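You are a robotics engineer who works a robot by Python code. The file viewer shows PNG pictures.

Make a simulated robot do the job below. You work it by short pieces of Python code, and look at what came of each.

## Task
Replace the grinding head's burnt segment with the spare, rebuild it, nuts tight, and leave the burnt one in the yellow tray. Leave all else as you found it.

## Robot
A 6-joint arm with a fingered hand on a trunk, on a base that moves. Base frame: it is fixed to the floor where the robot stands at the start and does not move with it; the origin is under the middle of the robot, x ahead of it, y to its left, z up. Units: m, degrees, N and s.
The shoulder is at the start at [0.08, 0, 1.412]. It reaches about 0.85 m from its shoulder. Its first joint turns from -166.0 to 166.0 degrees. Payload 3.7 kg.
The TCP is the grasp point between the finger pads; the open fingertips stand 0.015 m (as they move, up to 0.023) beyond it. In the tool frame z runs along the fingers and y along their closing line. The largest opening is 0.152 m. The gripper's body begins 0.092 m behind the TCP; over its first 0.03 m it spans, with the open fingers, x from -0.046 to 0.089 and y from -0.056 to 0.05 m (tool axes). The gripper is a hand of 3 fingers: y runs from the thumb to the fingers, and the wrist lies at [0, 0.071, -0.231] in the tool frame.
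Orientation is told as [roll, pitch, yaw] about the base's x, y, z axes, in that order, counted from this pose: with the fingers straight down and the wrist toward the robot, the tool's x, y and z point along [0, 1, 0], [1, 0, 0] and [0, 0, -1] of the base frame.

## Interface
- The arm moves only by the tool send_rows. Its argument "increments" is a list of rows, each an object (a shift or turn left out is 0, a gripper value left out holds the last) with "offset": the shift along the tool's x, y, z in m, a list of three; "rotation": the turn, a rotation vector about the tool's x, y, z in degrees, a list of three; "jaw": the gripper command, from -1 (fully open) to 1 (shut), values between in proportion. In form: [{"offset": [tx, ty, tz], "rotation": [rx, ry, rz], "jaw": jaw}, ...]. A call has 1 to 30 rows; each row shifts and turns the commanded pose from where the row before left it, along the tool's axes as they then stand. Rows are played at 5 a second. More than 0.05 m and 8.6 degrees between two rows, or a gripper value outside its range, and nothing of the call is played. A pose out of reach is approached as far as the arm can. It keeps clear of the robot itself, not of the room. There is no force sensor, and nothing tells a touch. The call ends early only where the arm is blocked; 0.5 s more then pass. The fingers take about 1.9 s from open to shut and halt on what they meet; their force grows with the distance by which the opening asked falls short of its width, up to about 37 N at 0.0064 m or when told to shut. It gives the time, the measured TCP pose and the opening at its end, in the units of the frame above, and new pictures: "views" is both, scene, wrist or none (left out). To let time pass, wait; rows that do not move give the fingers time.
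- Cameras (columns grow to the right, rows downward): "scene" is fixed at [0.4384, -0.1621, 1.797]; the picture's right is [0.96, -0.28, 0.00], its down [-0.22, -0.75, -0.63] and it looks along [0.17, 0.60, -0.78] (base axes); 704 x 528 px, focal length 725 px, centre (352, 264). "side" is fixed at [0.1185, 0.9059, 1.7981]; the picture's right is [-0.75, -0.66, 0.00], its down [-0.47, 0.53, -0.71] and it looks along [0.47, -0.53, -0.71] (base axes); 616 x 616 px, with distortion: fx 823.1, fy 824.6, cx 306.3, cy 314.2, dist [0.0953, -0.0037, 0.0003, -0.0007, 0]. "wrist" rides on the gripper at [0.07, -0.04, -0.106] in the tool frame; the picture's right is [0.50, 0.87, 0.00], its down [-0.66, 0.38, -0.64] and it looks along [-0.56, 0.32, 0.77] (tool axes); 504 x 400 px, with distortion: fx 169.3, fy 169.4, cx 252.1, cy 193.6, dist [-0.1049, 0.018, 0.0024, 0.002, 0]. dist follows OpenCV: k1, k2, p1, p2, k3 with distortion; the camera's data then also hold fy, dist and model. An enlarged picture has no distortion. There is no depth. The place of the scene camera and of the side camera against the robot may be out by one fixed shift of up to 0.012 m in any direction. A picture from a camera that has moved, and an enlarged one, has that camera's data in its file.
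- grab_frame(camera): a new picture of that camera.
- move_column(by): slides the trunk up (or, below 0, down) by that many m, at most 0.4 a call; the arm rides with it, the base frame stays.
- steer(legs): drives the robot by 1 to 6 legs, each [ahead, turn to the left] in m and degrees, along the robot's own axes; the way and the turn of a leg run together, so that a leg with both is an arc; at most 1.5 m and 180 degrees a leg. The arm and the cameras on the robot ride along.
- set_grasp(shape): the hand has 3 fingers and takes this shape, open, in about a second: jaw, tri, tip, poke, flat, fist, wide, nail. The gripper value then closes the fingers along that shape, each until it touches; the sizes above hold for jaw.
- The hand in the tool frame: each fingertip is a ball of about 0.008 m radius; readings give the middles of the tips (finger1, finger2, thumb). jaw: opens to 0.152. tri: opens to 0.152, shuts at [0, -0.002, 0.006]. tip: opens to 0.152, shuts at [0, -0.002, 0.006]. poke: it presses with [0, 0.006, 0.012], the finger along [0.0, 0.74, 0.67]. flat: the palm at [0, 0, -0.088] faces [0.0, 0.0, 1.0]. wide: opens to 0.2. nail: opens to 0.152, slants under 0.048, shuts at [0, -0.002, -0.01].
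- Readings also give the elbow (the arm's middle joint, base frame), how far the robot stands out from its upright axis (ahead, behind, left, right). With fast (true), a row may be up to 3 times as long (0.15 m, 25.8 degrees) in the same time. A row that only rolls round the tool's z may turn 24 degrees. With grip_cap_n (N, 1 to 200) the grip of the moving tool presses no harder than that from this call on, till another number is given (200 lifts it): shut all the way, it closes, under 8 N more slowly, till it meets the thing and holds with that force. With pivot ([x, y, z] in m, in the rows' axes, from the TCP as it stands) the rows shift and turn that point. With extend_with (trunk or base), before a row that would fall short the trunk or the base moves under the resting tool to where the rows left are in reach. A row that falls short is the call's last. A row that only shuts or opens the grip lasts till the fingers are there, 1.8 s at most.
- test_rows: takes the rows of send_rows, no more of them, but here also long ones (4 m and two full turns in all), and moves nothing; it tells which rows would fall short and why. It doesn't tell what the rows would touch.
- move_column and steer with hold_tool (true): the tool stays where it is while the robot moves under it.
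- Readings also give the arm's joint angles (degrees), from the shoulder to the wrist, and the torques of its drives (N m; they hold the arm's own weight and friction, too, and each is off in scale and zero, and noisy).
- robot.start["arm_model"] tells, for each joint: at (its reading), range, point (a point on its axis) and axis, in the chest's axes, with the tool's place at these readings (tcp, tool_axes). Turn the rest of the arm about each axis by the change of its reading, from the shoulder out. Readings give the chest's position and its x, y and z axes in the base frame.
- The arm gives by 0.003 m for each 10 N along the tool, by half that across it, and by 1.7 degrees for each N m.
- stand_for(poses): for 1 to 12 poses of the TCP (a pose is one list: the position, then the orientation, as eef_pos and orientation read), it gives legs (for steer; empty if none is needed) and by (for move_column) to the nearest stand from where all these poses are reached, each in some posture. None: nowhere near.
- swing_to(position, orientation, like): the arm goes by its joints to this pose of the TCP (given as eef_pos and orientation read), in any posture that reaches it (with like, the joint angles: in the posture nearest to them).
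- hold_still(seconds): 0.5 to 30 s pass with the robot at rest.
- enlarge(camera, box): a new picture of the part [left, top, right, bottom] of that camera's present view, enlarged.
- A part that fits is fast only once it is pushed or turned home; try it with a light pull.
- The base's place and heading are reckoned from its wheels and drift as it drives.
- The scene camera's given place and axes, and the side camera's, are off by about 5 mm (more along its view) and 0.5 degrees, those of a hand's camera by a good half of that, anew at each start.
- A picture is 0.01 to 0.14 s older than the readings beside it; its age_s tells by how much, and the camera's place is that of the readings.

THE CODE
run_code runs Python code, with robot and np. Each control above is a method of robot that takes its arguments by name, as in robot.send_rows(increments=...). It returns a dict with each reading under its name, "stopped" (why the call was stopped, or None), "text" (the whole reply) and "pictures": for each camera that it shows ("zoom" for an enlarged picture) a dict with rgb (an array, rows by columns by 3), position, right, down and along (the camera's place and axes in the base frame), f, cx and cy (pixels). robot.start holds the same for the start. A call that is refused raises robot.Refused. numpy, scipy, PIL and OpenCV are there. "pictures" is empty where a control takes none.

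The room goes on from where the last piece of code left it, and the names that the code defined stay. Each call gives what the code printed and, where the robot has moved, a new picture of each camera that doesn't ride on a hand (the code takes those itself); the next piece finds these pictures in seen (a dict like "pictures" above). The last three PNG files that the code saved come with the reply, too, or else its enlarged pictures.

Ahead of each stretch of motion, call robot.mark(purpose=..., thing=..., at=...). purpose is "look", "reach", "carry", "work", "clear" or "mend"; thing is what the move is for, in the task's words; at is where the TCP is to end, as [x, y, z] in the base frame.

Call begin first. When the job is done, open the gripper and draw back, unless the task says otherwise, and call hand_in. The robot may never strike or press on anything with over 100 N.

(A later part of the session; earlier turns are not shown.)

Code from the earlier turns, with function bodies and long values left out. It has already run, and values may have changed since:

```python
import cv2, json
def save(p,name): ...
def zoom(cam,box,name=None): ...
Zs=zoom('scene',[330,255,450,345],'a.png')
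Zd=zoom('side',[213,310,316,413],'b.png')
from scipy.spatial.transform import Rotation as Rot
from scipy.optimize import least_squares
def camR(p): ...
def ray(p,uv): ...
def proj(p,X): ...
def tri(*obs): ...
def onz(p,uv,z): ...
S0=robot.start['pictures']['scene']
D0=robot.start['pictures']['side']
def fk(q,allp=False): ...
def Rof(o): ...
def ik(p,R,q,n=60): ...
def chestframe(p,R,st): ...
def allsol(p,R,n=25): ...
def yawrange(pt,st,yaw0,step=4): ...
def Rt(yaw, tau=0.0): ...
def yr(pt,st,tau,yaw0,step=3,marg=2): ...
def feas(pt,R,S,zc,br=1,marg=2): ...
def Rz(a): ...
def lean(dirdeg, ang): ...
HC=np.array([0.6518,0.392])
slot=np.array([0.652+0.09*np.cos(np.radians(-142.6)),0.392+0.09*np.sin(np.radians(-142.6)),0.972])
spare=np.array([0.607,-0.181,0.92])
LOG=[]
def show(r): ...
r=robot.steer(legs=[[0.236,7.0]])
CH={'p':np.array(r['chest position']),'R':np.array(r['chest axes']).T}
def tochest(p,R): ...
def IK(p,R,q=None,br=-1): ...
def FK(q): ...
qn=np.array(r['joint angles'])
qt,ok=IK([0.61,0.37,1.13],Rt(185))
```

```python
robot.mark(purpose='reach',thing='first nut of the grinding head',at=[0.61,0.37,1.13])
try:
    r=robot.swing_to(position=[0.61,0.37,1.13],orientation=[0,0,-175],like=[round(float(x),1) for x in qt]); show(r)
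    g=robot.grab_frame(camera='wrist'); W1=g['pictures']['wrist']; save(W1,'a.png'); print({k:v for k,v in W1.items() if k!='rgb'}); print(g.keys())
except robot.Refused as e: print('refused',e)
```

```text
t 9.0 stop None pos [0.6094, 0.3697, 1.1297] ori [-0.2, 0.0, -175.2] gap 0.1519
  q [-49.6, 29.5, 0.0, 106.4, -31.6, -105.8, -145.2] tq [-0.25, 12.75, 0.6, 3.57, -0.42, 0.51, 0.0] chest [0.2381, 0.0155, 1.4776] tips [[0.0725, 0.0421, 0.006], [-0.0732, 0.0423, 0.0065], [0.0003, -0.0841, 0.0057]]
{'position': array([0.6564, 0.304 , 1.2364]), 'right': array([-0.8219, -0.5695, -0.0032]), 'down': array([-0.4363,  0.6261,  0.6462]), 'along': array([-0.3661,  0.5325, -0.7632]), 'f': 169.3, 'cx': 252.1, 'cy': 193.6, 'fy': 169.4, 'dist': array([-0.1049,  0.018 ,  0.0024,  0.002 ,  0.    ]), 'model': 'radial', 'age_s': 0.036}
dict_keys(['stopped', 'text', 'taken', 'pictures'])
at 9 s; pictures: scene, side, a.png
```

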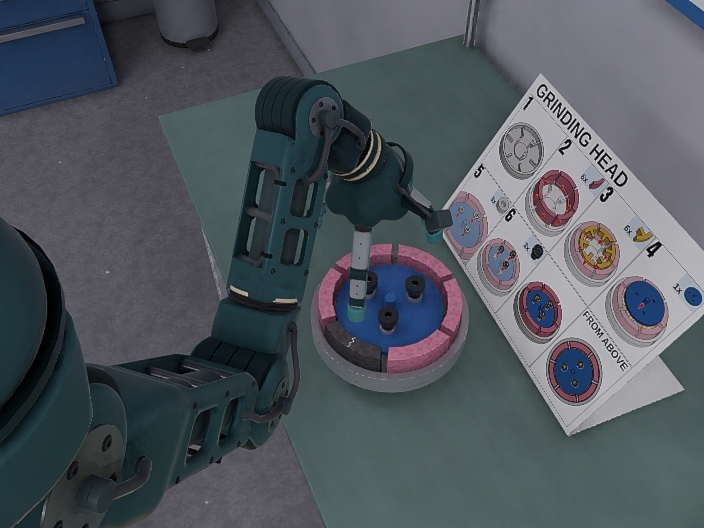

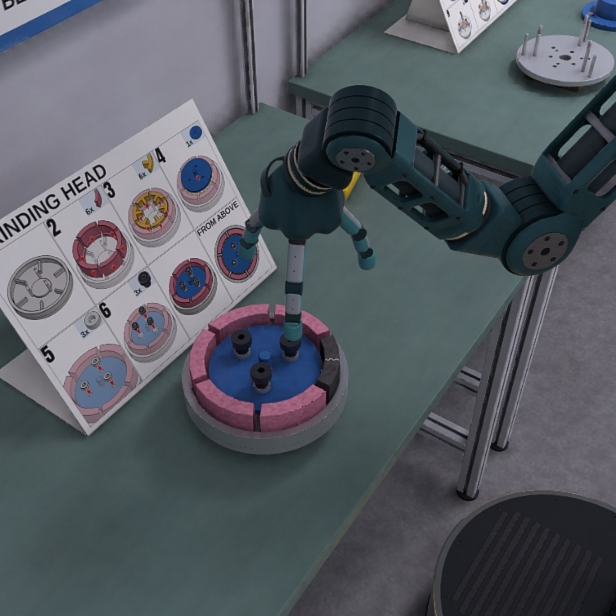

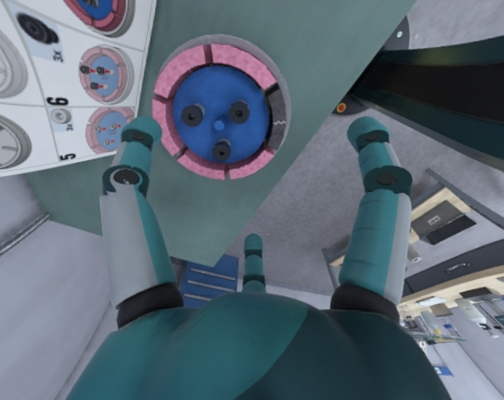

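```python
RD1=r
CH={'p':np.array(r['chest position']),'R':np.array(r['chest axes']).T}
W1z=zoom('wrist',[145,50,295,170],'a.png'); print({k:v for k,v in W1z.items() if k!='rgb'},W1z['rgb'].shape)
S1z=zoom('scene',[330,200,490,330],'b.png')
D1z=zoom('side',[230,205,390,365],'c.png')
def tipsW(r):
    return np.array(r['eef_pos'])+np.array(r['fingertips'])@Rof(r['orientation']).T
tw=tipsW(r); print(tw); print(proj(S1z,tw)); print(proj(D1z,tw)); print(proj(W1,tw))
NUT={'A':np.array([0.6371,0.3571,0.9975]),'B':np.array([0.6288,0.4224,0.997]),'C':np.array([0.6897,0.3971,0.9973])}
print(proj(W1z,np.array(list(NUT.values()))))
```

```text
{'position': array([0.6564, 0.304 , 1.2364]), 'right': array([-0.8219, -0.5695, -0.0032]), 'down': array([-0.4363,  0.6261,  0.6462]), 'along': array([-0.3661,  0.5325, -0.7632]), 'f': 476.9, 'cx': 359.0, 'cy': 462.5, 'age_s': 0.036} (396, 504, 3)
[[0.5735 0.294  1.1234]
 [0.5611 0.4391 1.1235]
 [0.6932 0.3765 1.124 ]]
[[125.7919 443.6209]
 [-44.951   82.6084]
 [428.4528 138.5723]]
[[498.2706 228.9947]
 [220.0929 493.6173]
 [ 49.8218 191.3695]]
[[359.0418 131.7909]
 [253.6158 240.0094]
 [149.9037 131.4618]]
[[329.147  215.5522]
 [276.9994 334.7738]
 [186.2495 222.2823]]
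at 9 s; pictures: a.png, b.png, c.png
```

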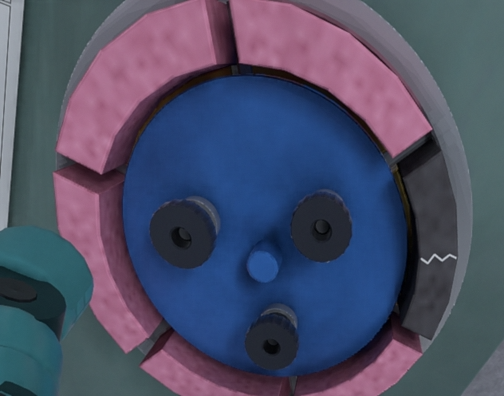

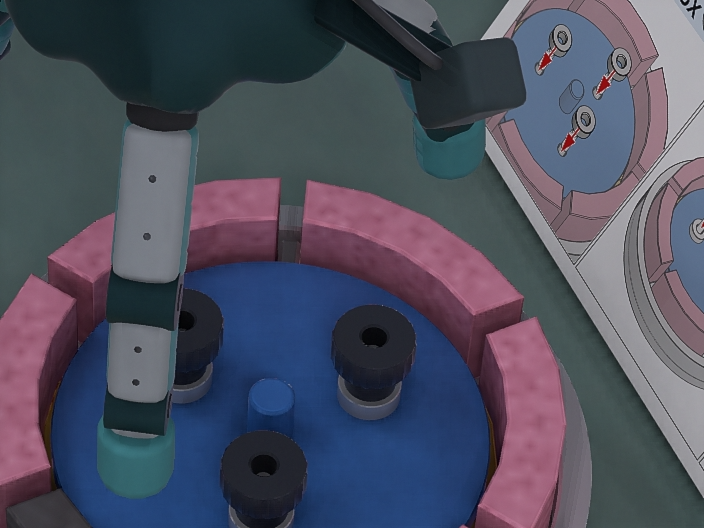

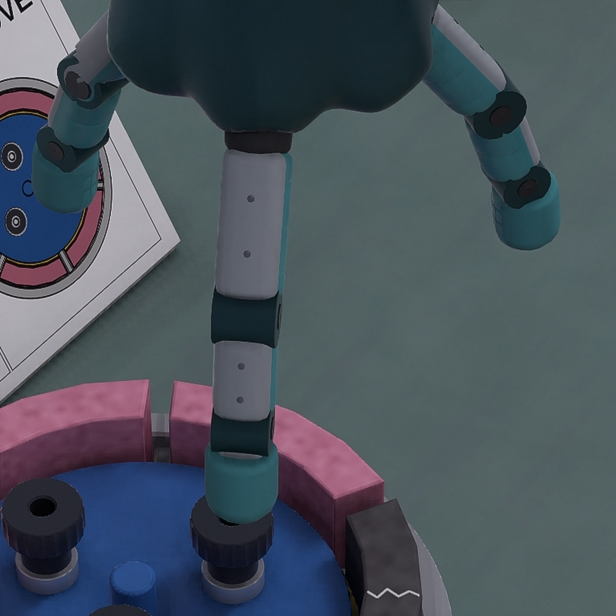

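```python
import copy
OBS=[]  # (camtype, viewid, picture, pointname or fixed xyz, uv, sigma_px)
def add(cam,vid,pic,pt,uv,sig=1.0): OBS.append((cam,vid,{k:v for k,v in pic.items() if k!='rgb'},pt,np.array(uv,float),sig))
for n,a,b in [('A',(341.5,348),(461,174)),('B',(223,139),(285.5,360)),('C',(501,163),(167,159)),('K',(353,249),(308,269))]:
    add('scene',0,Zs,n,a); add('side',0,Zd,n,b)
for n,uv in [('A',(321.5,226.5)),('B',(271,346)),('C',(181.5,236.5)),('K',(263,266))]: add('wrist',1,W1z,n,uv,0.8)
add('scene',0,S1z,tw[0],(136,463),6); add('scene',0,S1z,tw[2],(449,146),6)
add('side',0,D1z,tw[0],(526,221),6); add('side',0,D1z,tw[1],(241,489),6); add('side',0,D1z,tw[2],(66,185),6)
P0={'A':NUT['A'],'B':NUT['B'],'C':NUT['C'],'K':np.array([0.6518,0.3919,0.9842])}
CAL={'scene':np.zeros(6),'side':np.zeros(6),'wrist':np.zeros(6)}
def corr(pic,cam,d=None,dv=None):
    d=CAL[cam] if d is None else d
    p=dict(pic); R=camR(pic); pos=np.array(pic['position'],float)+R.T@d[:3]
    R=(R.T@Rot.from_rotvec(d[3:]).as_matrix()).T
    if dv is not None:
        pos=pos+dv[:3]; R=(Rot.from_rotvec(dv[3:]).as_matrix()@R.T).T
    p['position']=pos; p['right'],p['down'],p['along']=R; return p
def bundle(verbose=True):
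    names=sorted({o[3] for o in OBS if isinstance(o[3],str)}); vids=sorted({o[1] for o in OBS if o[0]=='wrist'})
    x0=np.r_[np.zeros(21),np.concatenate([P0[n] for n in names]),np.zeros(6*len(vids))]
    def unpack(x):
        cal={'scene':x[0:6],'side':x[6:12],'wrist':x[12:18]}; sh=x[18:21]
        pts={n:x[21+3*i:24+3*i] for i,n in enumerate(names)}; k=21+3*len(names)
        return cal,sh,pts,{v:x[k+6*i:k+6*i+6] for i,v in enumerate(vids)}
    Rs,Rd=camR(S0),camR(D0)
    def f(x):
        cal,sh,pts,dv=unpack(x); res=[]
        for cam,vid,pic,pt,uv,sig in OBS:
            X=pts[pt] if isinstance(pt,str) else pt
            res.append((proj(corr(pic,cam,cal[cam],dv[vid] if cam=='wrist' else None),X)[0]-uv)/sig)
        res.append(sh/0.007)
        res.append((cal['scene'][:3]-Rs@sh)/[0.004,0.004,0.006]); res.append((cal['side'][:3]-Rd@sh)/[0.004,0.004,0.006])
        res.append(cal['scene'][3:]/0.006); res.append(cal['side'][3:]/0.006)
        res.append(cal['wrist'][:3]/0.0025); res.append(cal['wrist'][3:]/0.004)
        for v in vids: res.append(dv[v][:3]/0.0004); res.append(dv[v][3:]/0.0015)
        return np.concatenate(res)
    s=least_squares(f,x0,x_scale=0.001); cal,sh,pts,dv=unpack(s.x)
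    C=np.linalg.inv(s.jac.T@s.jac); sd=np.sqrt(np.diag(C))
    CAL.update(cal); P0.update(pts)
    if verbose:
        print('cost',2*s.cost,'n',len(s.fun)-len(x0))
        for i,n in enumerate(names): print(n,pts[n],'sd',sd[21+3*i:24+3*i])
        for c in cal: print(c,cal[c])
        print('res',np.round(s.fun[:2*len(OBS)],1))
    return dv
bundle();
```

```text
cost 13.376400679769135 n 22
A [0.6368 0.3639 0.9989] sd [0.0011 0.001  0.0017]
B [0.628  0.4291 0.999 ] sd [0.0011 0.0011 0.0017]
C [0.6885 0.404  0.9993] sd [0.0012 0.0011 0.0017]
K [0.6509 0.3989 0.9862] sd [0.0011 0.0011 0.0018]
scene [ 0.0015 -0.0014  0.0069  0.0026 -0.0063 -0.0018]
side [-0.0051  0.0024  0.0045  0.0008 -0.0016  0.0009]
wrist [-0.0001  0.0006  0.0015  0.0008 -0.0005  0.0014]
res [ 0.8  0.7  0.1 -0.1  0.  -0.4 -0.1  0.1 -0.4  0.1  0.1 -0.  -0.5 -0.4 -0.1  0.  -0.   1.7  0.7 -0.5 -0.7 -0.3  0.1 -1.   0.5 -0.9 -0.7  0.7 -0.9
  0.3  0.3 -0.1  0.6  0.1]
at 9 s; pictures: none, as the robot has not moved
```

```python
CMD={'p':np.array([0.61,0.37,1.13]),'R':Rt(185),'jaw':-1.0}
LAST={'r':r}
def J(op): return float(np.clip(1-2*op/0.152,-1,1))
def yawof(R): 
    y=np.degrees(np.arctan2(R[1,1],R[0,1])); return y+360 if y<-60 else y
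def rows_from(poses,start=None):
    p,R=(CMD['p'],CMD['R']) if start is None else start; rows=[]
    for pp,RR,jw in poses:
        row={'offset':[round(float(x),6) for x in R.T@(pp-p)],'rotation':[round(float(x),5) for x in np.degrees(Rot.from_matrix(R.T@RR).as_rotvec())]}
        if jw is not None: row['jaw']=round(float(jw),4)
        rows.append(row); p,R=pp,RR
    return rows
def ease(n,a=True,b=True):
    w=np.ones(n)
    if n>=3:
        if a: w[0]=0.5
        if b: w[-1]=0.45
    if n>=6:
        if a: w[0],w[1]=0.35,0.75
        if b: w[-1],w[-2]=0.3,0.7
    return np.cumsum(w)/w.sum()
def seg(a,p=None,yaw=None,jaw=None,v=0.04,w=8.3,n=None,R=None,e0=True,e1=True):
    p0,R0_,j0=a
    p1=p0 if p is None else np.array(p,float); R1=R if R is not None else (R0_ if yaw is None else Rt(yaw)); j1=j0 if jaw is None else jaw
    rv=Rot.from_matrix(R1@R0_.T).as_rotvec(); ang=np.degrees(np.linalg.norm(rv)); d=np.linalg.norm(p1-p0)
    k=n or 1
    while True:
        s=ease(k,e0,e1); m=np.diff(np.r_[0,s]).max()
        if m*d<=v+1e-9 and m*ang<=w+1e-9: break
        k+=1
    return [(p0+(p1-p0)*t,Rot.from_rotvec(rv*t).as_matrix()@R0_,j0+(j1-j0)*t) for t in s]
def cur(): return (CMD['p'].copy(),CMD['R'].copy(),CMD['jaw'])
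def check(poses):
    q=np.array(LAST['r']['joint angles']); worst=99
    for i,(p,R,j) in enumerate(poses):
        q,ok=IK(p,R,q); m=min(q[5]+115,172-abs(q[6]),q[3]-15,147-q[3]) if ok else -99
        if m<worst: worst=m; wi=i; wq=q
    return round(float(worst),1),wi,np.round(wq)
def play(poses,quiet=False,**kw):
    for i in range(0,len(poses),30):
        ch=poses[i:i+30]; rows=rows_from(ch); pj=CMD['jaw']
        for row,c in zip(rows,ch):
            if abs(c[2]-pj)<1e-9: row.pop('jaw',None)
            pj=c[2]
        r=robot.send_rows(increments=rows,**kw); LAST['r']=r
        CMD['p'],CMD['R'],CMD['jaw']=ch[-1][0].copy(),ch[-1][1].copy(),ch[-1][2]
        CH['p']=np.array(r['chest position']); CH['R']=np.array(r['chest axes']).T
        LOG.append((cur(),{k:v for k,v in r.items() if k!='pictures'}))
        if not quiet or r['stopped']: rep(r)
        if r['stopped']: print('STOPPED',r['text'][:600]); raise RuntimeError('stopped')
    return r
def rep(r):
    e=(np.array(r['eef_pos'])-CMD['p'])*1000; er=np.degrees(Rot.from_matrix(Rof(r['orientation'])@CMD['R'].T).as_rotvec())
    t=np.array(r['fingertips'])
    print(f"t{r['time_s']} cmd {CMD['p']} yaw {yawof(CMD['R']):.1f} | err mm {np.round(e,1)} deg {np.round(er,1)} gap {r['finger_gap']} tipr {np.round(np.hypot(t[:,0],t[:,1])*1000,1)} tipz {np.round(t[:,2]*1000,1)} chz {r['chest position'][2]}\n    q {r['joint angles']} tq {r['joint torques']}")
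A=P0['A']
ps=seg(cur(),[A[0],A[1],1.06],150,J(0.040)); print(len(ps),check(ps))
robot.mark(purpose='reach',thing='first nut',at=[A[0],A[1],0.994])
r=play(ps)
W2=robot.grab_frame(camera='wrist')['pictures']['wrist']; save(W2,'a.png')
print(proj(corr(W2,'wrist'),np.array([P0[k] for k in 'ABCK'])))
```

```text
7 (7.4, 6, array([ -48.,   31.,    0.,   86.,  -42., -108., -111.]))
t10.8 cmd [0.6368 0.3639 1.06  ] yaw 150.0 | err mm [0.1 1.1 0.3] deg [ 0.1 -0.   0.2] gap 0.0663 tipr [36.2 36.4 46.6] tipz [6.2 6.1 6. ] chz 1.4776
    q [-48.3, 31.1, 0.0, 86.1, -42.2, -107.5, -111.4] tq [-0.07, 13.99, 0.11, 3.99, -0.57, 0.27, -0.01]
[[252.1334 150.0335]
 [258.9208 196.5083]
 [209.5113 181.0062]
 [240.825  171.4067]]
at 11 s; pictures: scene, side, a.png
```

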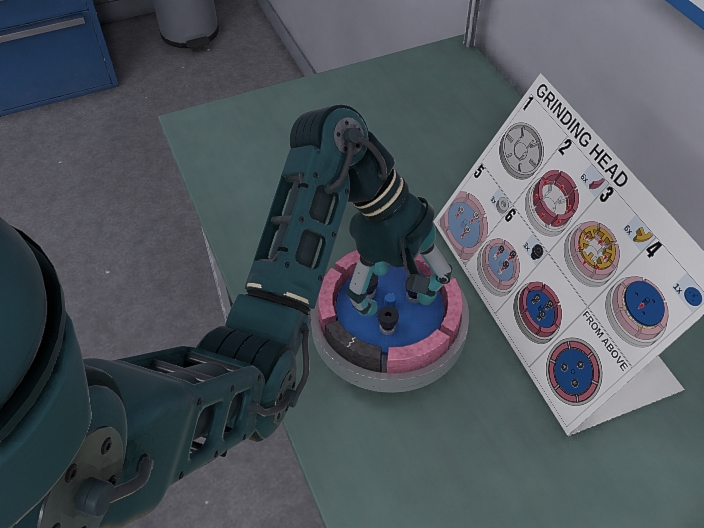

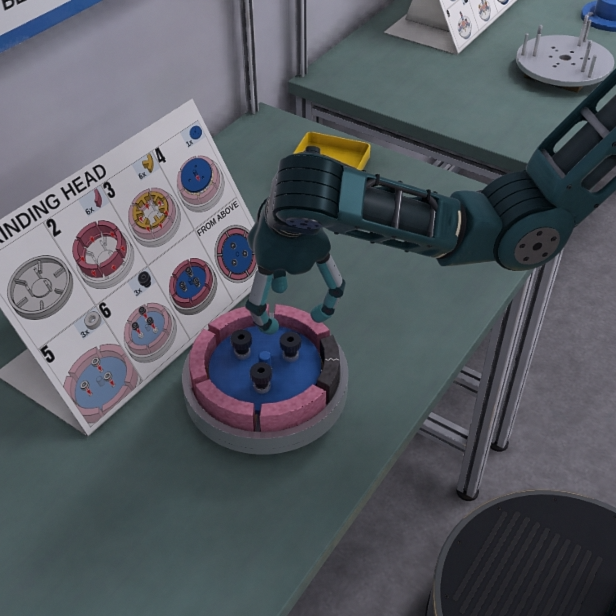

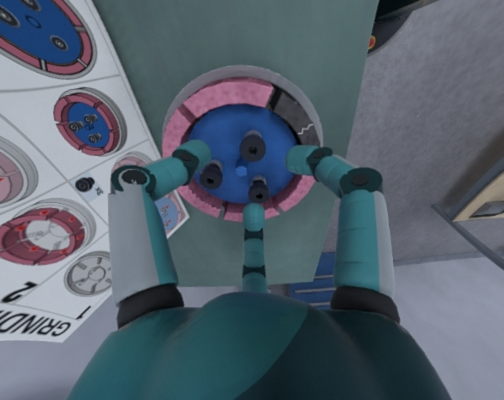

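```python
print([a for a in dir(robot) if not a.startswith('_')])
g=robot.grab_frame(camera='wrist'); print(g['text'],g['taken'])
W2z=zoom('wrist',[185,120,295,207],'a.png'); print({k:v for k,v in W2z.items() if k!='rgb'})
print(proj(corr(W2z,'wrist'),np.array([P0[k] for k in 'ABCK'])))
D2z=zoom('side',[235,255,355,375],'b.png'); S2z=zoom('scene',[335,240,465,340],'c.png')
```

```text
['Refused', 'start']
taken 
{'position': array([0.6362, 0.2832, 1.1653]), 'right': array([-1.    , -0.0013, -0.003 ]), 'down': array([-0.0029,  0.7635,  0.6459]), 'along': array([ 0.0015,  0.6459, -0.7635]), 'f': 740.5, 'cx': 308.9, 'cy': 336.0, 'age_s': 0.052}
[[308.5982 143.2674]
 [338.1233 348.2071]
 [120.4285 279.544 ]
 [258.953  238.054 ]]
at 11 s; pictures: a.png, b.png, c.png
```

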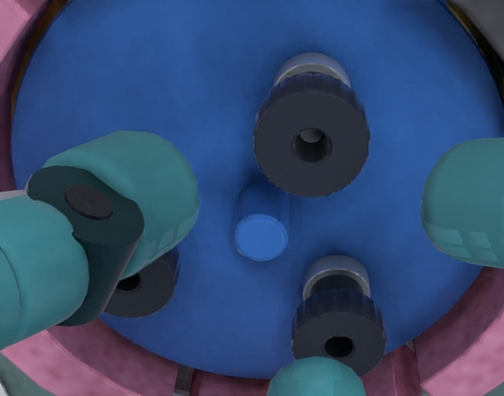

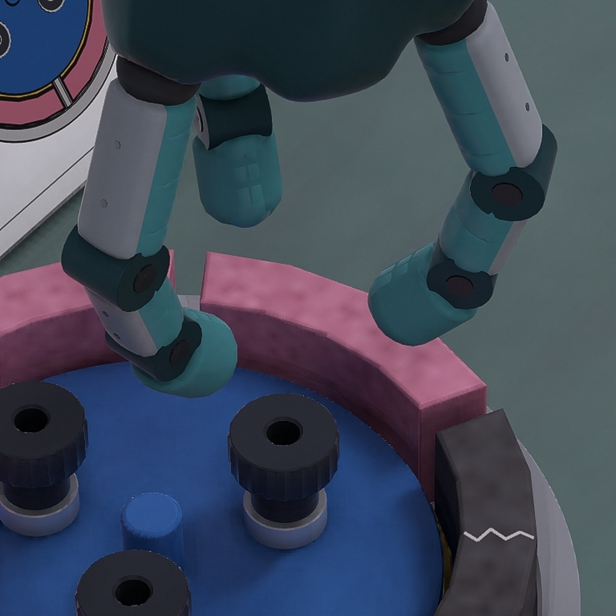

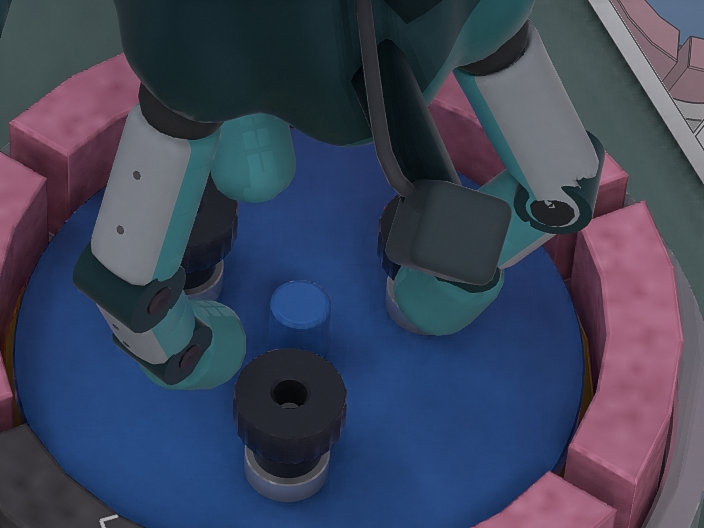

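```python
for n,uv in [('A',(312,145)),('B',(339,346)),('K',(261.5,237))]: add('wrist',2,W2z,n,uv,0.8)
bundle(); A=P0['A']
for y in (108,112,116,120): print(y,check([(np.array([A[0],A[1],1.022]),Rt(y),0)]),check([(np.array([A[0],A[1],0.9995]),Rt(y),0)]))
for y in (212,215,218): print(y,check([(np.array([A[0],A[1],0.9995]),Rt(y),0)]))
```

```text
cost 18.79848347356674 n 28
A [0.6368 0.3646 0.9986] sd [0.0009 0.0009 0.0016]
B [0.6283 0.4297 0.9983] sd [0.0009 0.001  0.0016]
C [0.6888 0.4046 0.9987] sd [0.0011 0.001  0.0017]
K [0.6511 0.3995 0.9856] sd [0.001  0.0009 0.0017]
scene [ 0.0004 -0.0024  0.0079  0.0017 -0.0052 -0.001 ]
side [-0.0054  0.0024  0.0021  0.0003 -0.0017  0.0011]
wrist [-0.0009  0.0006  0.0005 -0.0013  0.0009  0.0017]
res [ 0.4  0.3  0.1 -0.2  0.2 -0.1 -0.3  0.1 -0.1 -0.1  0.1  0.1 -0.5 -0.2  0.   0.1 -0.1  2.4  0.5 -1.3 -0.3 -0.2  0.2 -1.2  0.6 -0.6 -0.6  0.8 -0.8
  0.2  0.5 -0.4  0.9 -0.  -0.4 -0.7  0.5  0.5 -0.2  0.4]
108 (-99.0, 0, array([ -47.,   39.,    0.,   63.,  -38., -115.,  -69.])) (-99.0, 0, array([ -47.,   38.,    0.,   59.,  -36., -115.,  -66.]))
112 (-99.0, 0, array([ -47.,   38.,    0.,   65.,  -39., -115.,  -73.])) (-99.0, 0, array([ -47.,   38.,    0.,   60.,  -37., -115.,  -69.]))
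116 (-99.0, 0, array([ -47.,   37.,    0.,   67.,  -40., -115.,  -77.])) (0.2, 0, array([ -47.,   37.,    0.,   62.,  -39., -115.,  -73.]))
120 (-99.0, 0, array([ -48.,   36.,    0.,   68.,  -41., -115.,  -80.])) (1.8, 0, array([ -48.,   36.,    0.,   64.,  -39., -113.,  -77.]))
212 (8.8, 0, array([ -42.,   19.,    0.,   93.,  -12.,  -73., -163.]))
215 (5.4, 0, array([ -42.,   18.,    0.,   93.,   -9.,  -73., -167.]))
218 (2.0, 0, array([ -41.,   18.,    0.,   94.,   -7.,  -73., -170.]))
at 11 s; pictures: none, as the robot has not moved
```

```python
ps=seg(cur(),[A[0],A[1],1.021],128,v=0.015); print(len(ps),check(ps))
r=play(ps)
W3z=zoom('wrist',[177,130,327,249],'a.png')
print(proj(corr(W3z,'wrist'),np.array([P0[k] for k in 'ABCK'])))
tw=tipsW(r); print(proj(corr(W3z,'wrist'),tw))
D3z=zoom('side',[235,275,355,395],'b.png'); S3z=zoom('scene',[325,250,455,350],'c.png')
print(proj(corr(D3z,'side'),tw),proj(corr(S3z,'scene'),tw))
```

```text
4 (2.1, 3, array([ -48.,   34.,    0.,   72.,  -42., -113.,  -87.]))
t12.3 cmd [0.6368 0.3646 1.021 ] yaw 128.0 | err mm [0.2 1.1 0.4] deg [ 0.1 -0.3  0.1] gap 0.041 tipr [27.7 28.  28.9] tipz [5.8 5.8 5.7] chz 1.4776
    q [-48.1, 34.4, 0.0, 71.2, -41.9, -112.6, -87.3] tq [-0.34, 14.51, 0.29, 3.2, -0.46, -0.33, 0.16]
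[[255.893  128.2498]
 [349.5077 272.0513]
 [158.3115 271.2776]
 [254.9434 204.3665]]
[[360.0789 121.7983]
 [258.7665 248.0026]
 [149.8113 119.2314]]
[[367.0133 330.5857]
 [179.8589 321.8561]
 [285.0907 204.4939]] [[242.6242 332.2701]
 [350.4194 206.9654]
 [443.0458 351.3581]]
at 12 s; pictures: scene, side, a.png, b.png, c.png
```

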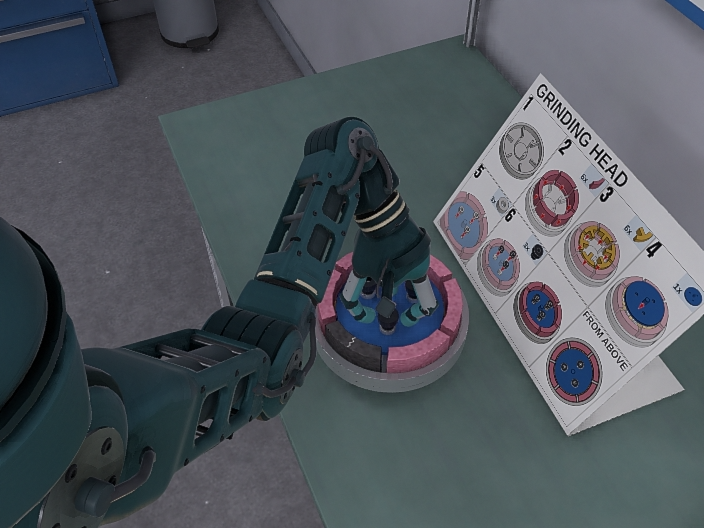

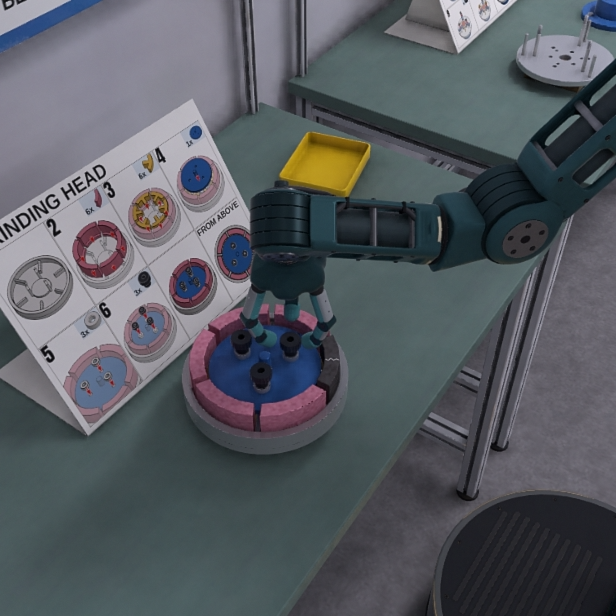

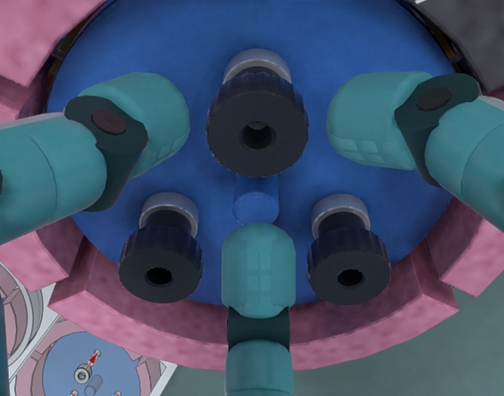

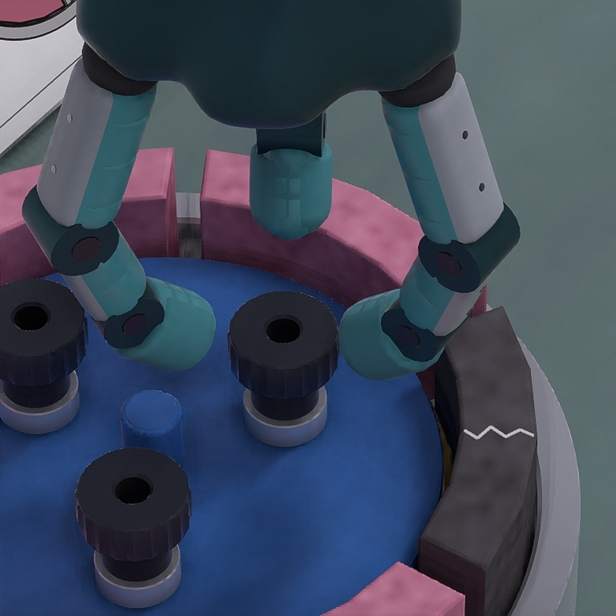

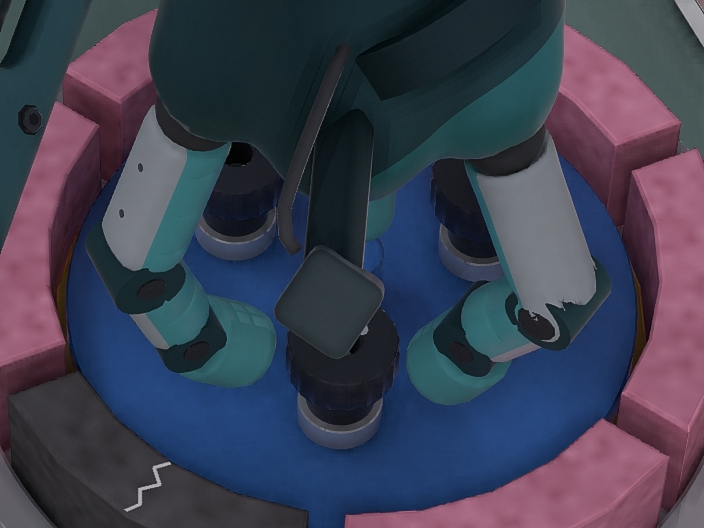

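```python
for n,uv in [('A',(258,134.5)),('B',(349.5,278)),('C',(158,276)),('K',(256,208))]: add('wrist',3,W3z,n,uv,0.8)
dv=bundle(); print(dv)
for l in LOG: print(l[1]['eef_pos'],l[1]['orientation'],FK(np.array(l[1]['joint angles']))[0],l[0][0])
big=cv2.resize(W3z['rgb'][30:200,170:350],None,fx=4,fy=4,interpolation=cv2.INTER_CUBIC); save(np.clip(big*1.8,0,255).astype(np.uint8),'a.png')
```

```text
cost 29.73930181203347 n 36
A [0.6373 0.3648 0.9988] sd [0.0008 0.0007 0.0015]
B [0.629  0.4298 0.9986] sd [0.0008 0.0008 0.0015]
C [0.6893 0.4046 0.999 ] sd [0.001  0.0008 0.0016]
K [0.6516 0.3995 0.9857] sd [0.0008 0.0008 0.0016]
scene [ 0.     -0.0023  0.0095  0.0021 -0.0042 -0.0002]
side [-0.0056  0.0024  0.0038  0.0006 -0.002   0.0029]
wrist [-0.0016 -0.0003  0.0012 -0.0024  0.0012  0.0003]
res [ 0.3  0.1 -0.1 -0.1  0.4 -0.1 -0.4 -0.2 -0.  -0.2  0.2 -0.  -0.6  0.2  0.3  0.4  0.3  2.7  0.3 -1.1 -0.6 -0.6  0.4 -1.3  0.4 -0.4 -0.8  0.9 -0.6
  0.1  0.7 -0.2  1.   0.1 -0.  -0.4  0.1  1.  -0.2  0.1 -0.9 -0.6  0.7 -1.   0.6 -0.1 -0.3  1.1]
{1: array([-0.0002, -0.    , -0.0001, -0.0005,  0.0005, -0.0004]), 2: array([ 0.0001,  0.0003,  0.0003,  0.0014, -0.0001, -0.0001]), 3: array([-0.    , -0.0003, -0.0003, -0.001 ,  0.    ,  0.0006])}
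[0.6369, 0.365, 1.0603] [-0.1, 0.0, 150.2] [0.6383 0.3646 1.0613] [0.6368 0.3639 1.06  ]
[0.637, 0.3657, 1.0214] [-0.3, 0.1, 128.1] [0.6384 0.3661 1.0219] [0.6368 0.3646 1.021 ]
at 12 s; pictures: a.png
```

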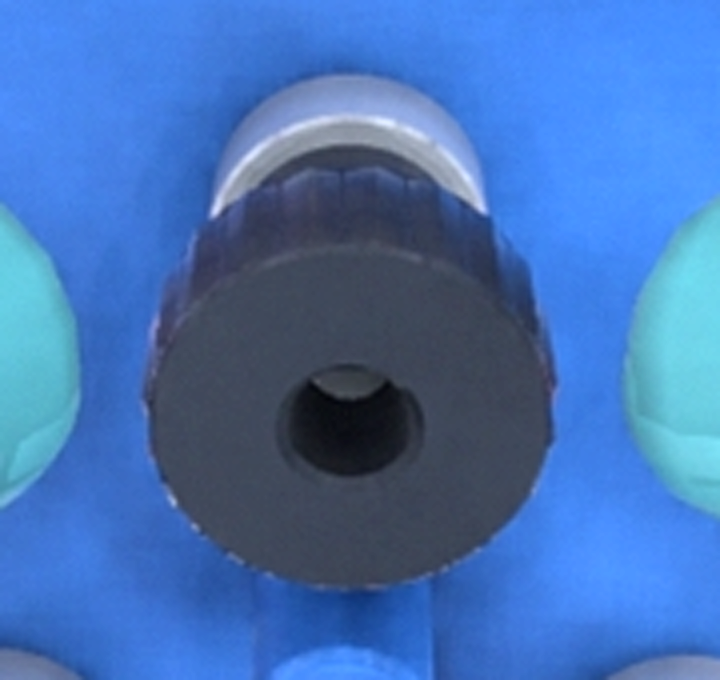

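```python
CMD['p']=CMD['p']+np.array([0.00015,0.0011,0.00035])
A=P0['A']; ZG=1.0005
ps=seg(cur(),[A[0],A[1],ZG],121,J(0.036),v=0.009); print(len(ps),check(ps))
ps.append((ps[-1][0],ps[-1][1],J(0.016)))
r=play(ps); print(r['fingertips'])
W4z=zoom('wrist',[202,120,302,199],'a.png'); D4z=zoom('side',[240,290,343,393],'b.png')
```

```text
4 (2.1, 1, array([ -48.,   35.,    0.,   68.,  -41., -113.,  -83.]))
t14.7 cmd [0.6373 0.3648 1.0005] yaw 121.0 | err mm [-0.4 -0.7  0.2] deg [-0.  -0.1  0. ] gap 0.0234 tipr [17.  18.2 18.3] tipz [4.6 6.5 5.1] chz 1.4764
    q [-47.7, 35.4, 0.0, 64.8, -39.9, -112.8, -78.1] tq [0.53, 14.96, 0.63, 3.49, -1.02, -0.41, 0.03]
[[0.0145, 0.0088, 0.0046], [-0.016, 0.0086, 0.0065], [-0.0001, -0.0183, 0.0051]]
at 15 s; pictures: scene, side, a.png, b.png
```

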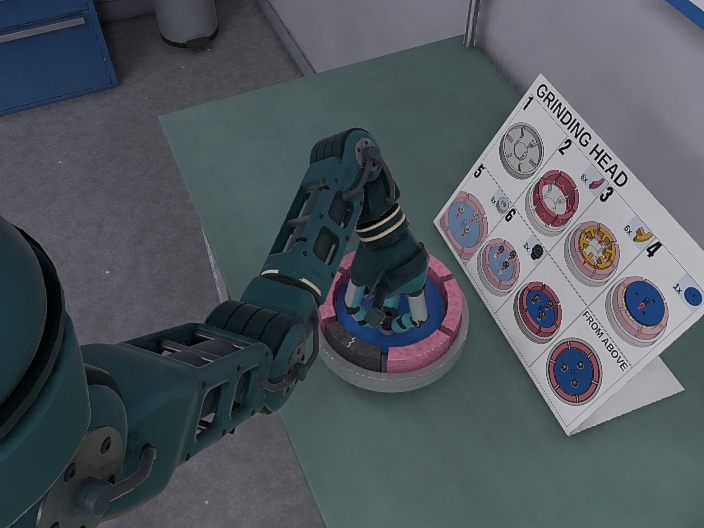

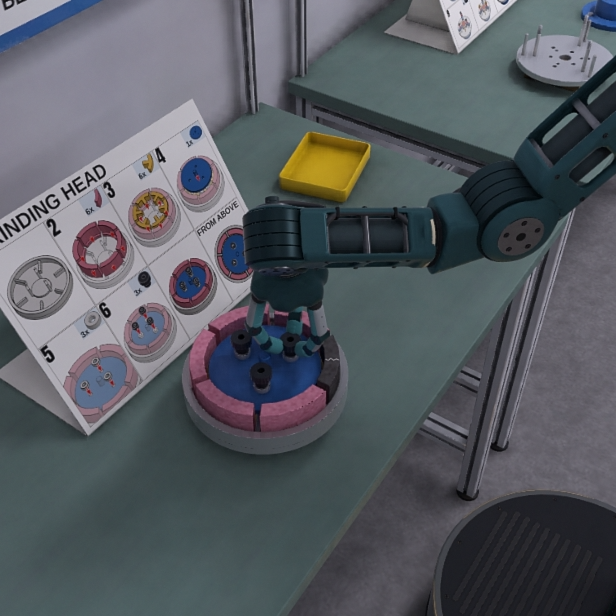

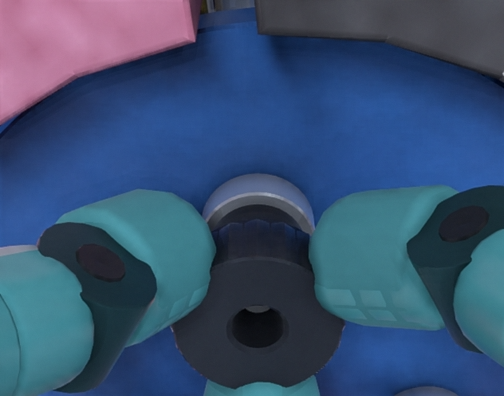

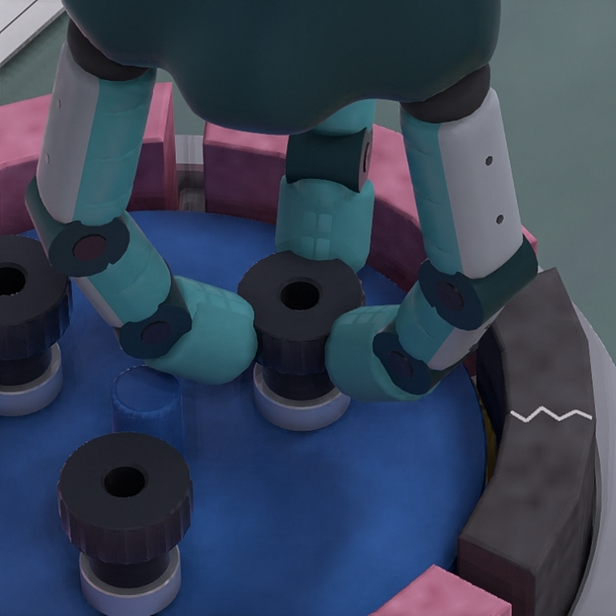

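```python
robot.mark(purpose='work',thing='first nut: unscrew',at=[A[0],A[1],ZG])
ps=seg(cur(),[A[0],A[1],ZG+0.0003],156,w=9); print(len(ps),check(ps))
r=play(ps); print(r['fingertips'])
W5z=zoom('wrist',[202,120,302,199],'a.png'); D5z=zoom('side',[240,290,343,393],'b.png')
```

```text
5 (4.1, 0, array([ -48.,   35.,    0.,   66.,  -40., -111.,  -82.]))
t16.1 cmd [0.6373 0.3648 1.0008] yaw 156.0 | err mm [-0.6 -1.1 -0.3] deg [-0.4 -0.2 -0.2] gap 0.0236 tipr [17.  18.2 18.3] tipz [4.6 5.  5.1] chz 1.4767
    q [-48.2, 27.4, 0.0, 79.1, -39.7, -96.1, -108.8] tq [1.51, 13.53, 0.16, 4.63, -1.23, 0.11, -0.13]
[[0.0145, 0.0088, 0.0046], [-0.0157, 0.0093, 0.005], [-0.0001, -0.0183, 0.0051]]
at 16 s; pictures: scene, side, a.png, b.png
```

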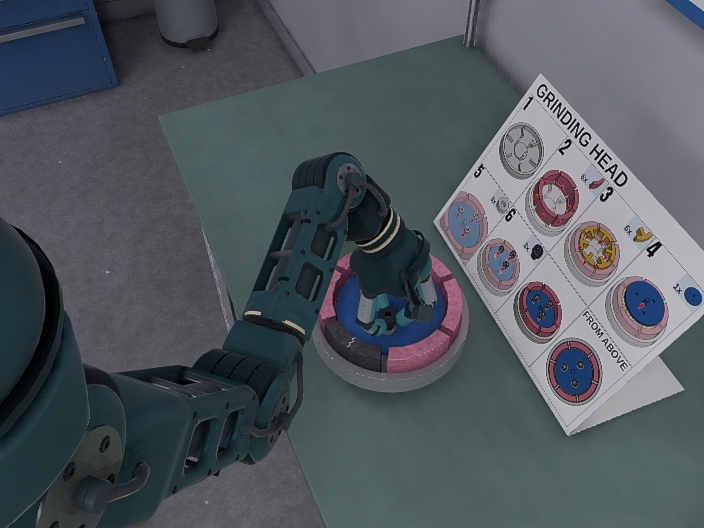

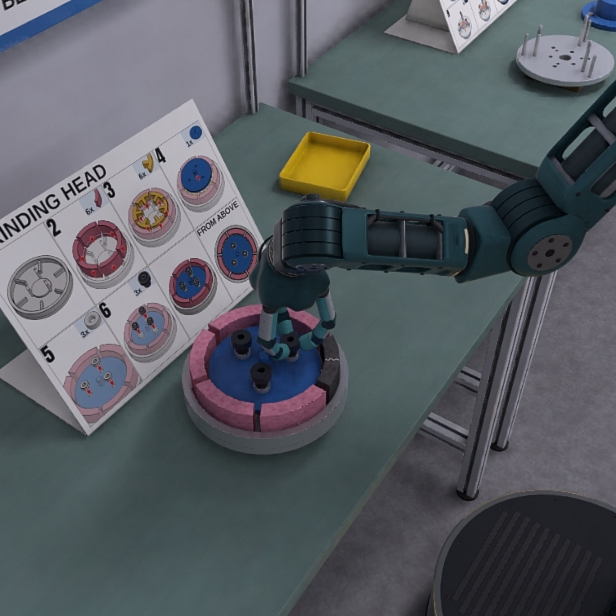

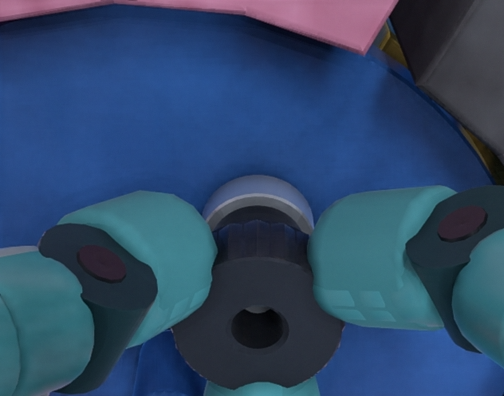

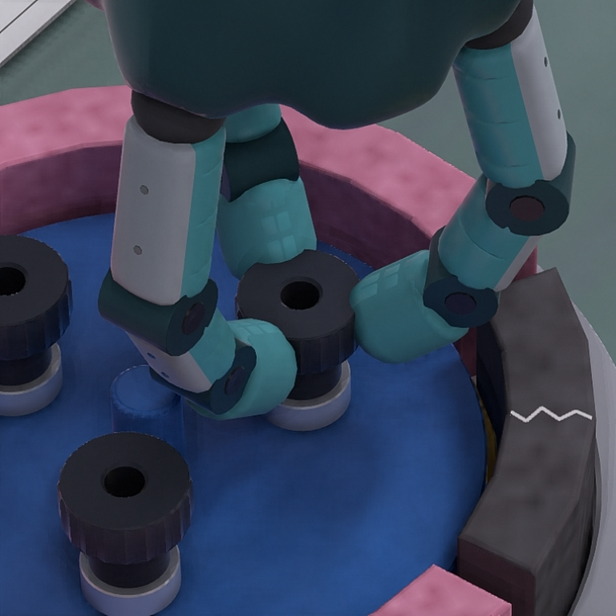

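```python
def gripcentre(r):
    t=np.array(r['fingertips']); Aa=np.c_[2*t[:,:2],np.ones(3)]; c=np.linalg.solve(Aa,(t[:,:2]**2).sum(1))
    rad=np.sqrt(c[2]+c[0]**2+c[1]**2)
    return np.array(r['eef_pos'])+Rof(r['orientation'])@np.array([c[0],c[1],t[:,2].mean()]),round(rad*1000,1),np.round(c[:2]*1000,1)
for l in LOG[-2:]: print(gripcentre(l[1]))
ps=seg(cur(),[0.6370,0.3642,ZG+0.0008],216,w=8.5,e0=True); print(len(ps),check(ps))
r=play(ps); print(gripcentre(r))
W6z=zoom('wrist',[202,120,302,199],'a.png'); D6z=zoom('side',[240,290,343,393],'b.png')
```

```text
(array([0.6378, 0.364 , 0.9953]), np.float64(17.8), array([-0.7, -0.5]))
(array([0.6374, 0.3642, 0.9956]), np.float64(17.8), array([-0.8, -0.5]))
9 (4.0, 8, array([ -41.,   19.,    0.,   94.,   -8.,  -73., -168.]))
t19.0 cmd [0.637  0.3642 1.0013] yaw 216.0 | err mm [ 1.3 -0.9  0. ] deg [-0.1  0.  -0.1] gap 0.0241 tipr [17.  18.2 18.7] tipz [4.6 5.  5.1] chz 1.4772
    q [-41.5, 18.5, 0.0, 93.9, -8.6, -73.4, -168.0] tq [-0.71, 12.58, 0.52, 5.28, -0.02, 0.73, 0.06]
(array([0.6385, 0.3644, 0.9964]), np.float64(18.0), array([-0.8, -0.8]))
at 19 s; pictures: scene, side, a.png, b.png
```

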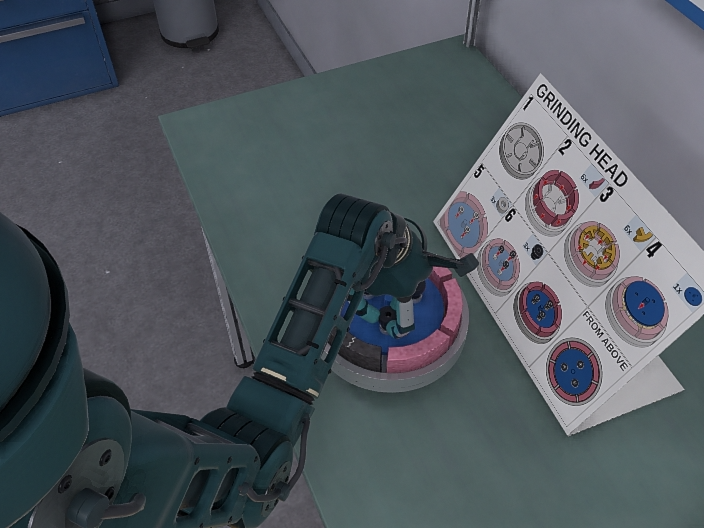

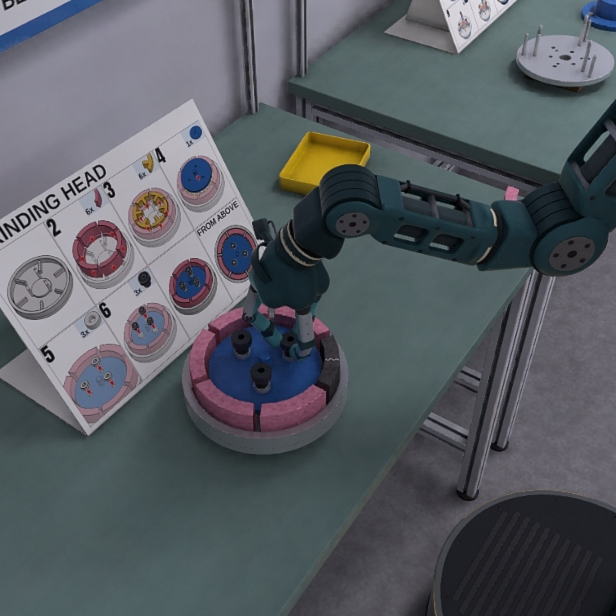

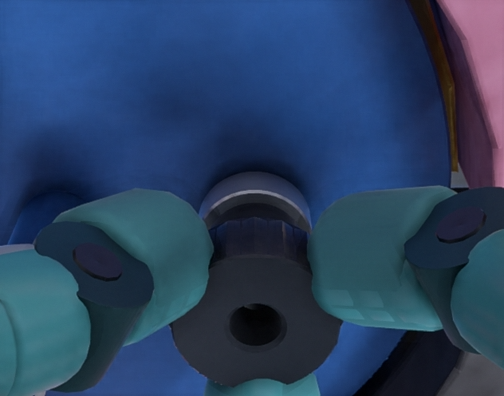

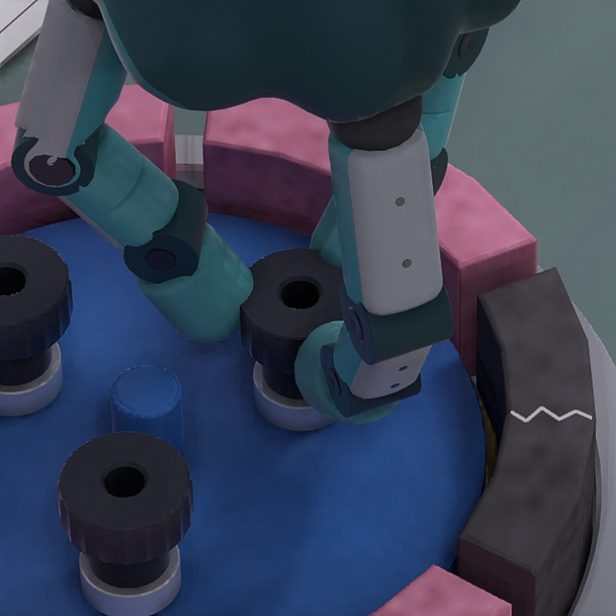

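```python
def holec(p,uv,rad=28):
    g=cv2.GaussianBlur(p['rgb'].astype(np.float32).mean(2),(0,0),1.0); u,v=int(round(uv[0])),int(round(uv[1]))
    sub=g[v-rad:v+rad+1,u-rad:u+rad+1]; lo=np.percentile(sub[rad-8:rad+9,rad-8:rad+9],20); 
    yy,xx=np.mgrid[-rad:rad+1,-rad:rad+1]; ring=(np.hypot(xx,yy/0.75)>rad*0.85)&(np.hypot(xx,yy/0.75)<rad); hi=np.median(sub[ring])
    w=np.clip((hi-sub)/(hi-lo),0,1); w=np.clip((w-0.3)/0.4,0,1)*(np.hypot(xx,yy/0.8)<rad*0.9)
    return np.array([u+(w*xx).sum()/w.sum(),v+(w*yy).sum()/w.sum()])
for p in (D4z,D5z,D6z): print(holec(p,(300,293)),holec(p,(125,482)))
print(proj(corr(D4z,'side'),[A,A+[0,0,0.001]]))
save(np.hstack([np.clip(cv2.resize(p['rgb'][240:440,230:370],None,fx=3,fy=3,interpolation=cv2.INTER_CUBIC)*2.0,0,255).astype(np.uint8) for p in (D4z,D5z,D6z)]),'a.png')
```

```text
[299.9939 295.1849] [124.4755 481.6902]
[300.3384 294.744 ] [124.3945 481.7081]
[300.2244 293.753 ] [124.4909 481.5533]
[[299.5749 293.4512]
 [299.4966 290.3523]]
at 19 s; pictures: a.png
```

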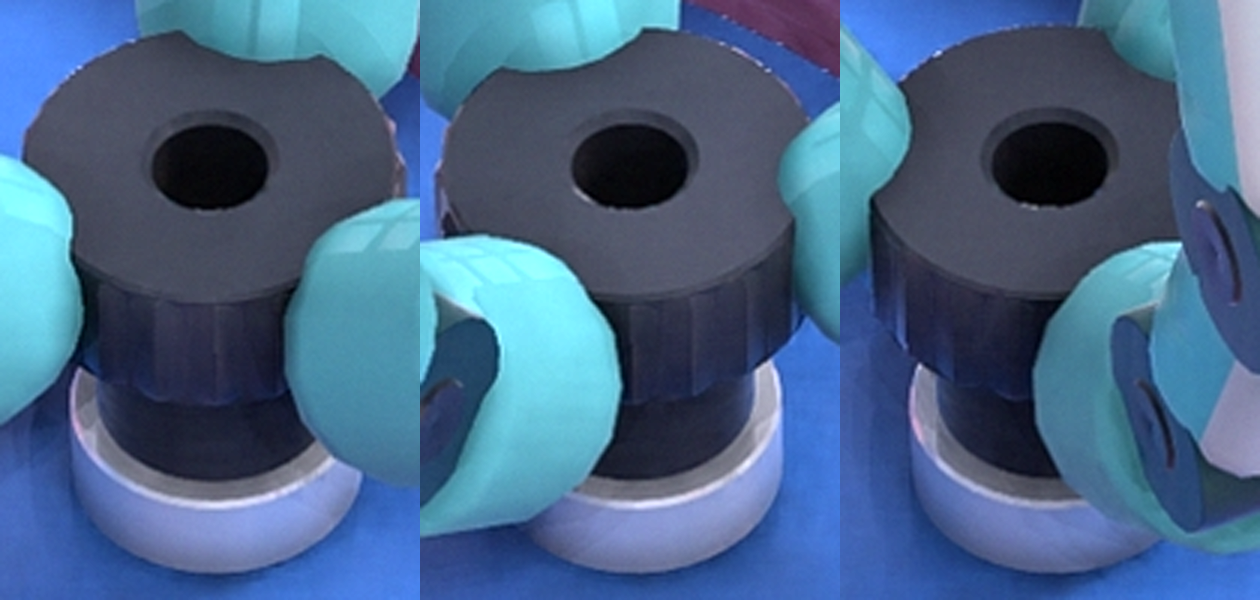

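```python
def roll(a,y1,dz0=0.,dz1=0.,w=17.,jaw=None):
    """pure roll about the tool axis; small z shifts ride on the first and last (slow) rows"""
    p,R,j=a; y0=yawof(R); tot=y1-y0; sg=np.sign(tot); mid=abs(tot)-2*7.5
    if mid<=0:
        return seg(a,p+[0,0,dz0+dz1],y1,jaw)
    n=int(np.ceil(mid/w)); steps=[7.5]+[mid/n]*n+[7.5]; out=[]; y=y0; p=p.copy()
    for i,s in enumerate(steps):
        y+=sg*s
        if i==0: p=p+[0,0,dz0]
        if i==len(steps)-1: p=p+[0,0,dz1]
        out.append((p.copy(),Rt(y),j if jaw is None else jaw))
    return out
def jawrow(a,jaw): return [(a[0].copy(),a[1].copy(),jaw)]
BOX={'A':[240,290,343,393]}
REF={'A':holec(D4z,(300,293))}
def rise(n,guess):
    z=zoom('side',BOX[n]); c=holec(z,REF[n]-[0,3.1*guess]); c=holec(z,c); return round((REF[n][1]-c[1])/3.1,2),round(c[0]-REF[n][0],1),z
TURN={'A':95.}; PITCH=0.00175
def unstroke(n,xy,y0,y1,pull=0.0015):
    zg=ZG+0.0008+TURN[n]/360*PITCH
    ps=jawrow(cur(),J(0.036))
    ps+=roll(ps[-1],y0,dz1=0)
    ps[-1]=(np.array([xy[0],xy[1],zg]),ps[-1][1],ps[-1][2])
    ps+=jawrow(ps[-1],J(0.018))
    d=(y1-y0)/360*PITCH
    ps+=roll(ps[-1],y1,dz0=d/2,dz1=d/2+pull)
    r=play(ps); TURN[n]+=y1-y0
    h=rise(n,TURN[n]/360*PITCH*1000); print('   turn',TURN[n],'rise',h[:2],'grip',gripcentre(r)); return h
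AXY=[0.6375,0.3645]
h=unstroke('A',AXY,122,216); save(h[2],'a.png')
```

```text
t24.4 cmd [0.6375 0.3645 1.0037] yaw 216.0 | err mm [ 0.1 -0.9 -2.5] deg [ 0.   0.  -0.2] gap 0.0229 tipr [17.  18.2 17.6] tipz [4.6 5.  6. ] chz 1.4772
    q [-41.4, 18.6, 0.0, 94.1, -8.4, -73.5, -168.0] tq [0.28, 14.29, 0.33, 6.02, -0.44, 0.83, -0.15]
   turn 189.0 rise (np.float64(0.73), np.float64(0.1)) grip (array([0.6372, 0.3642, 0.996 ]), np.float64(17.6), array([-0.7, -0. ]))
at 24 s; pictures: scene, side, a.png
```

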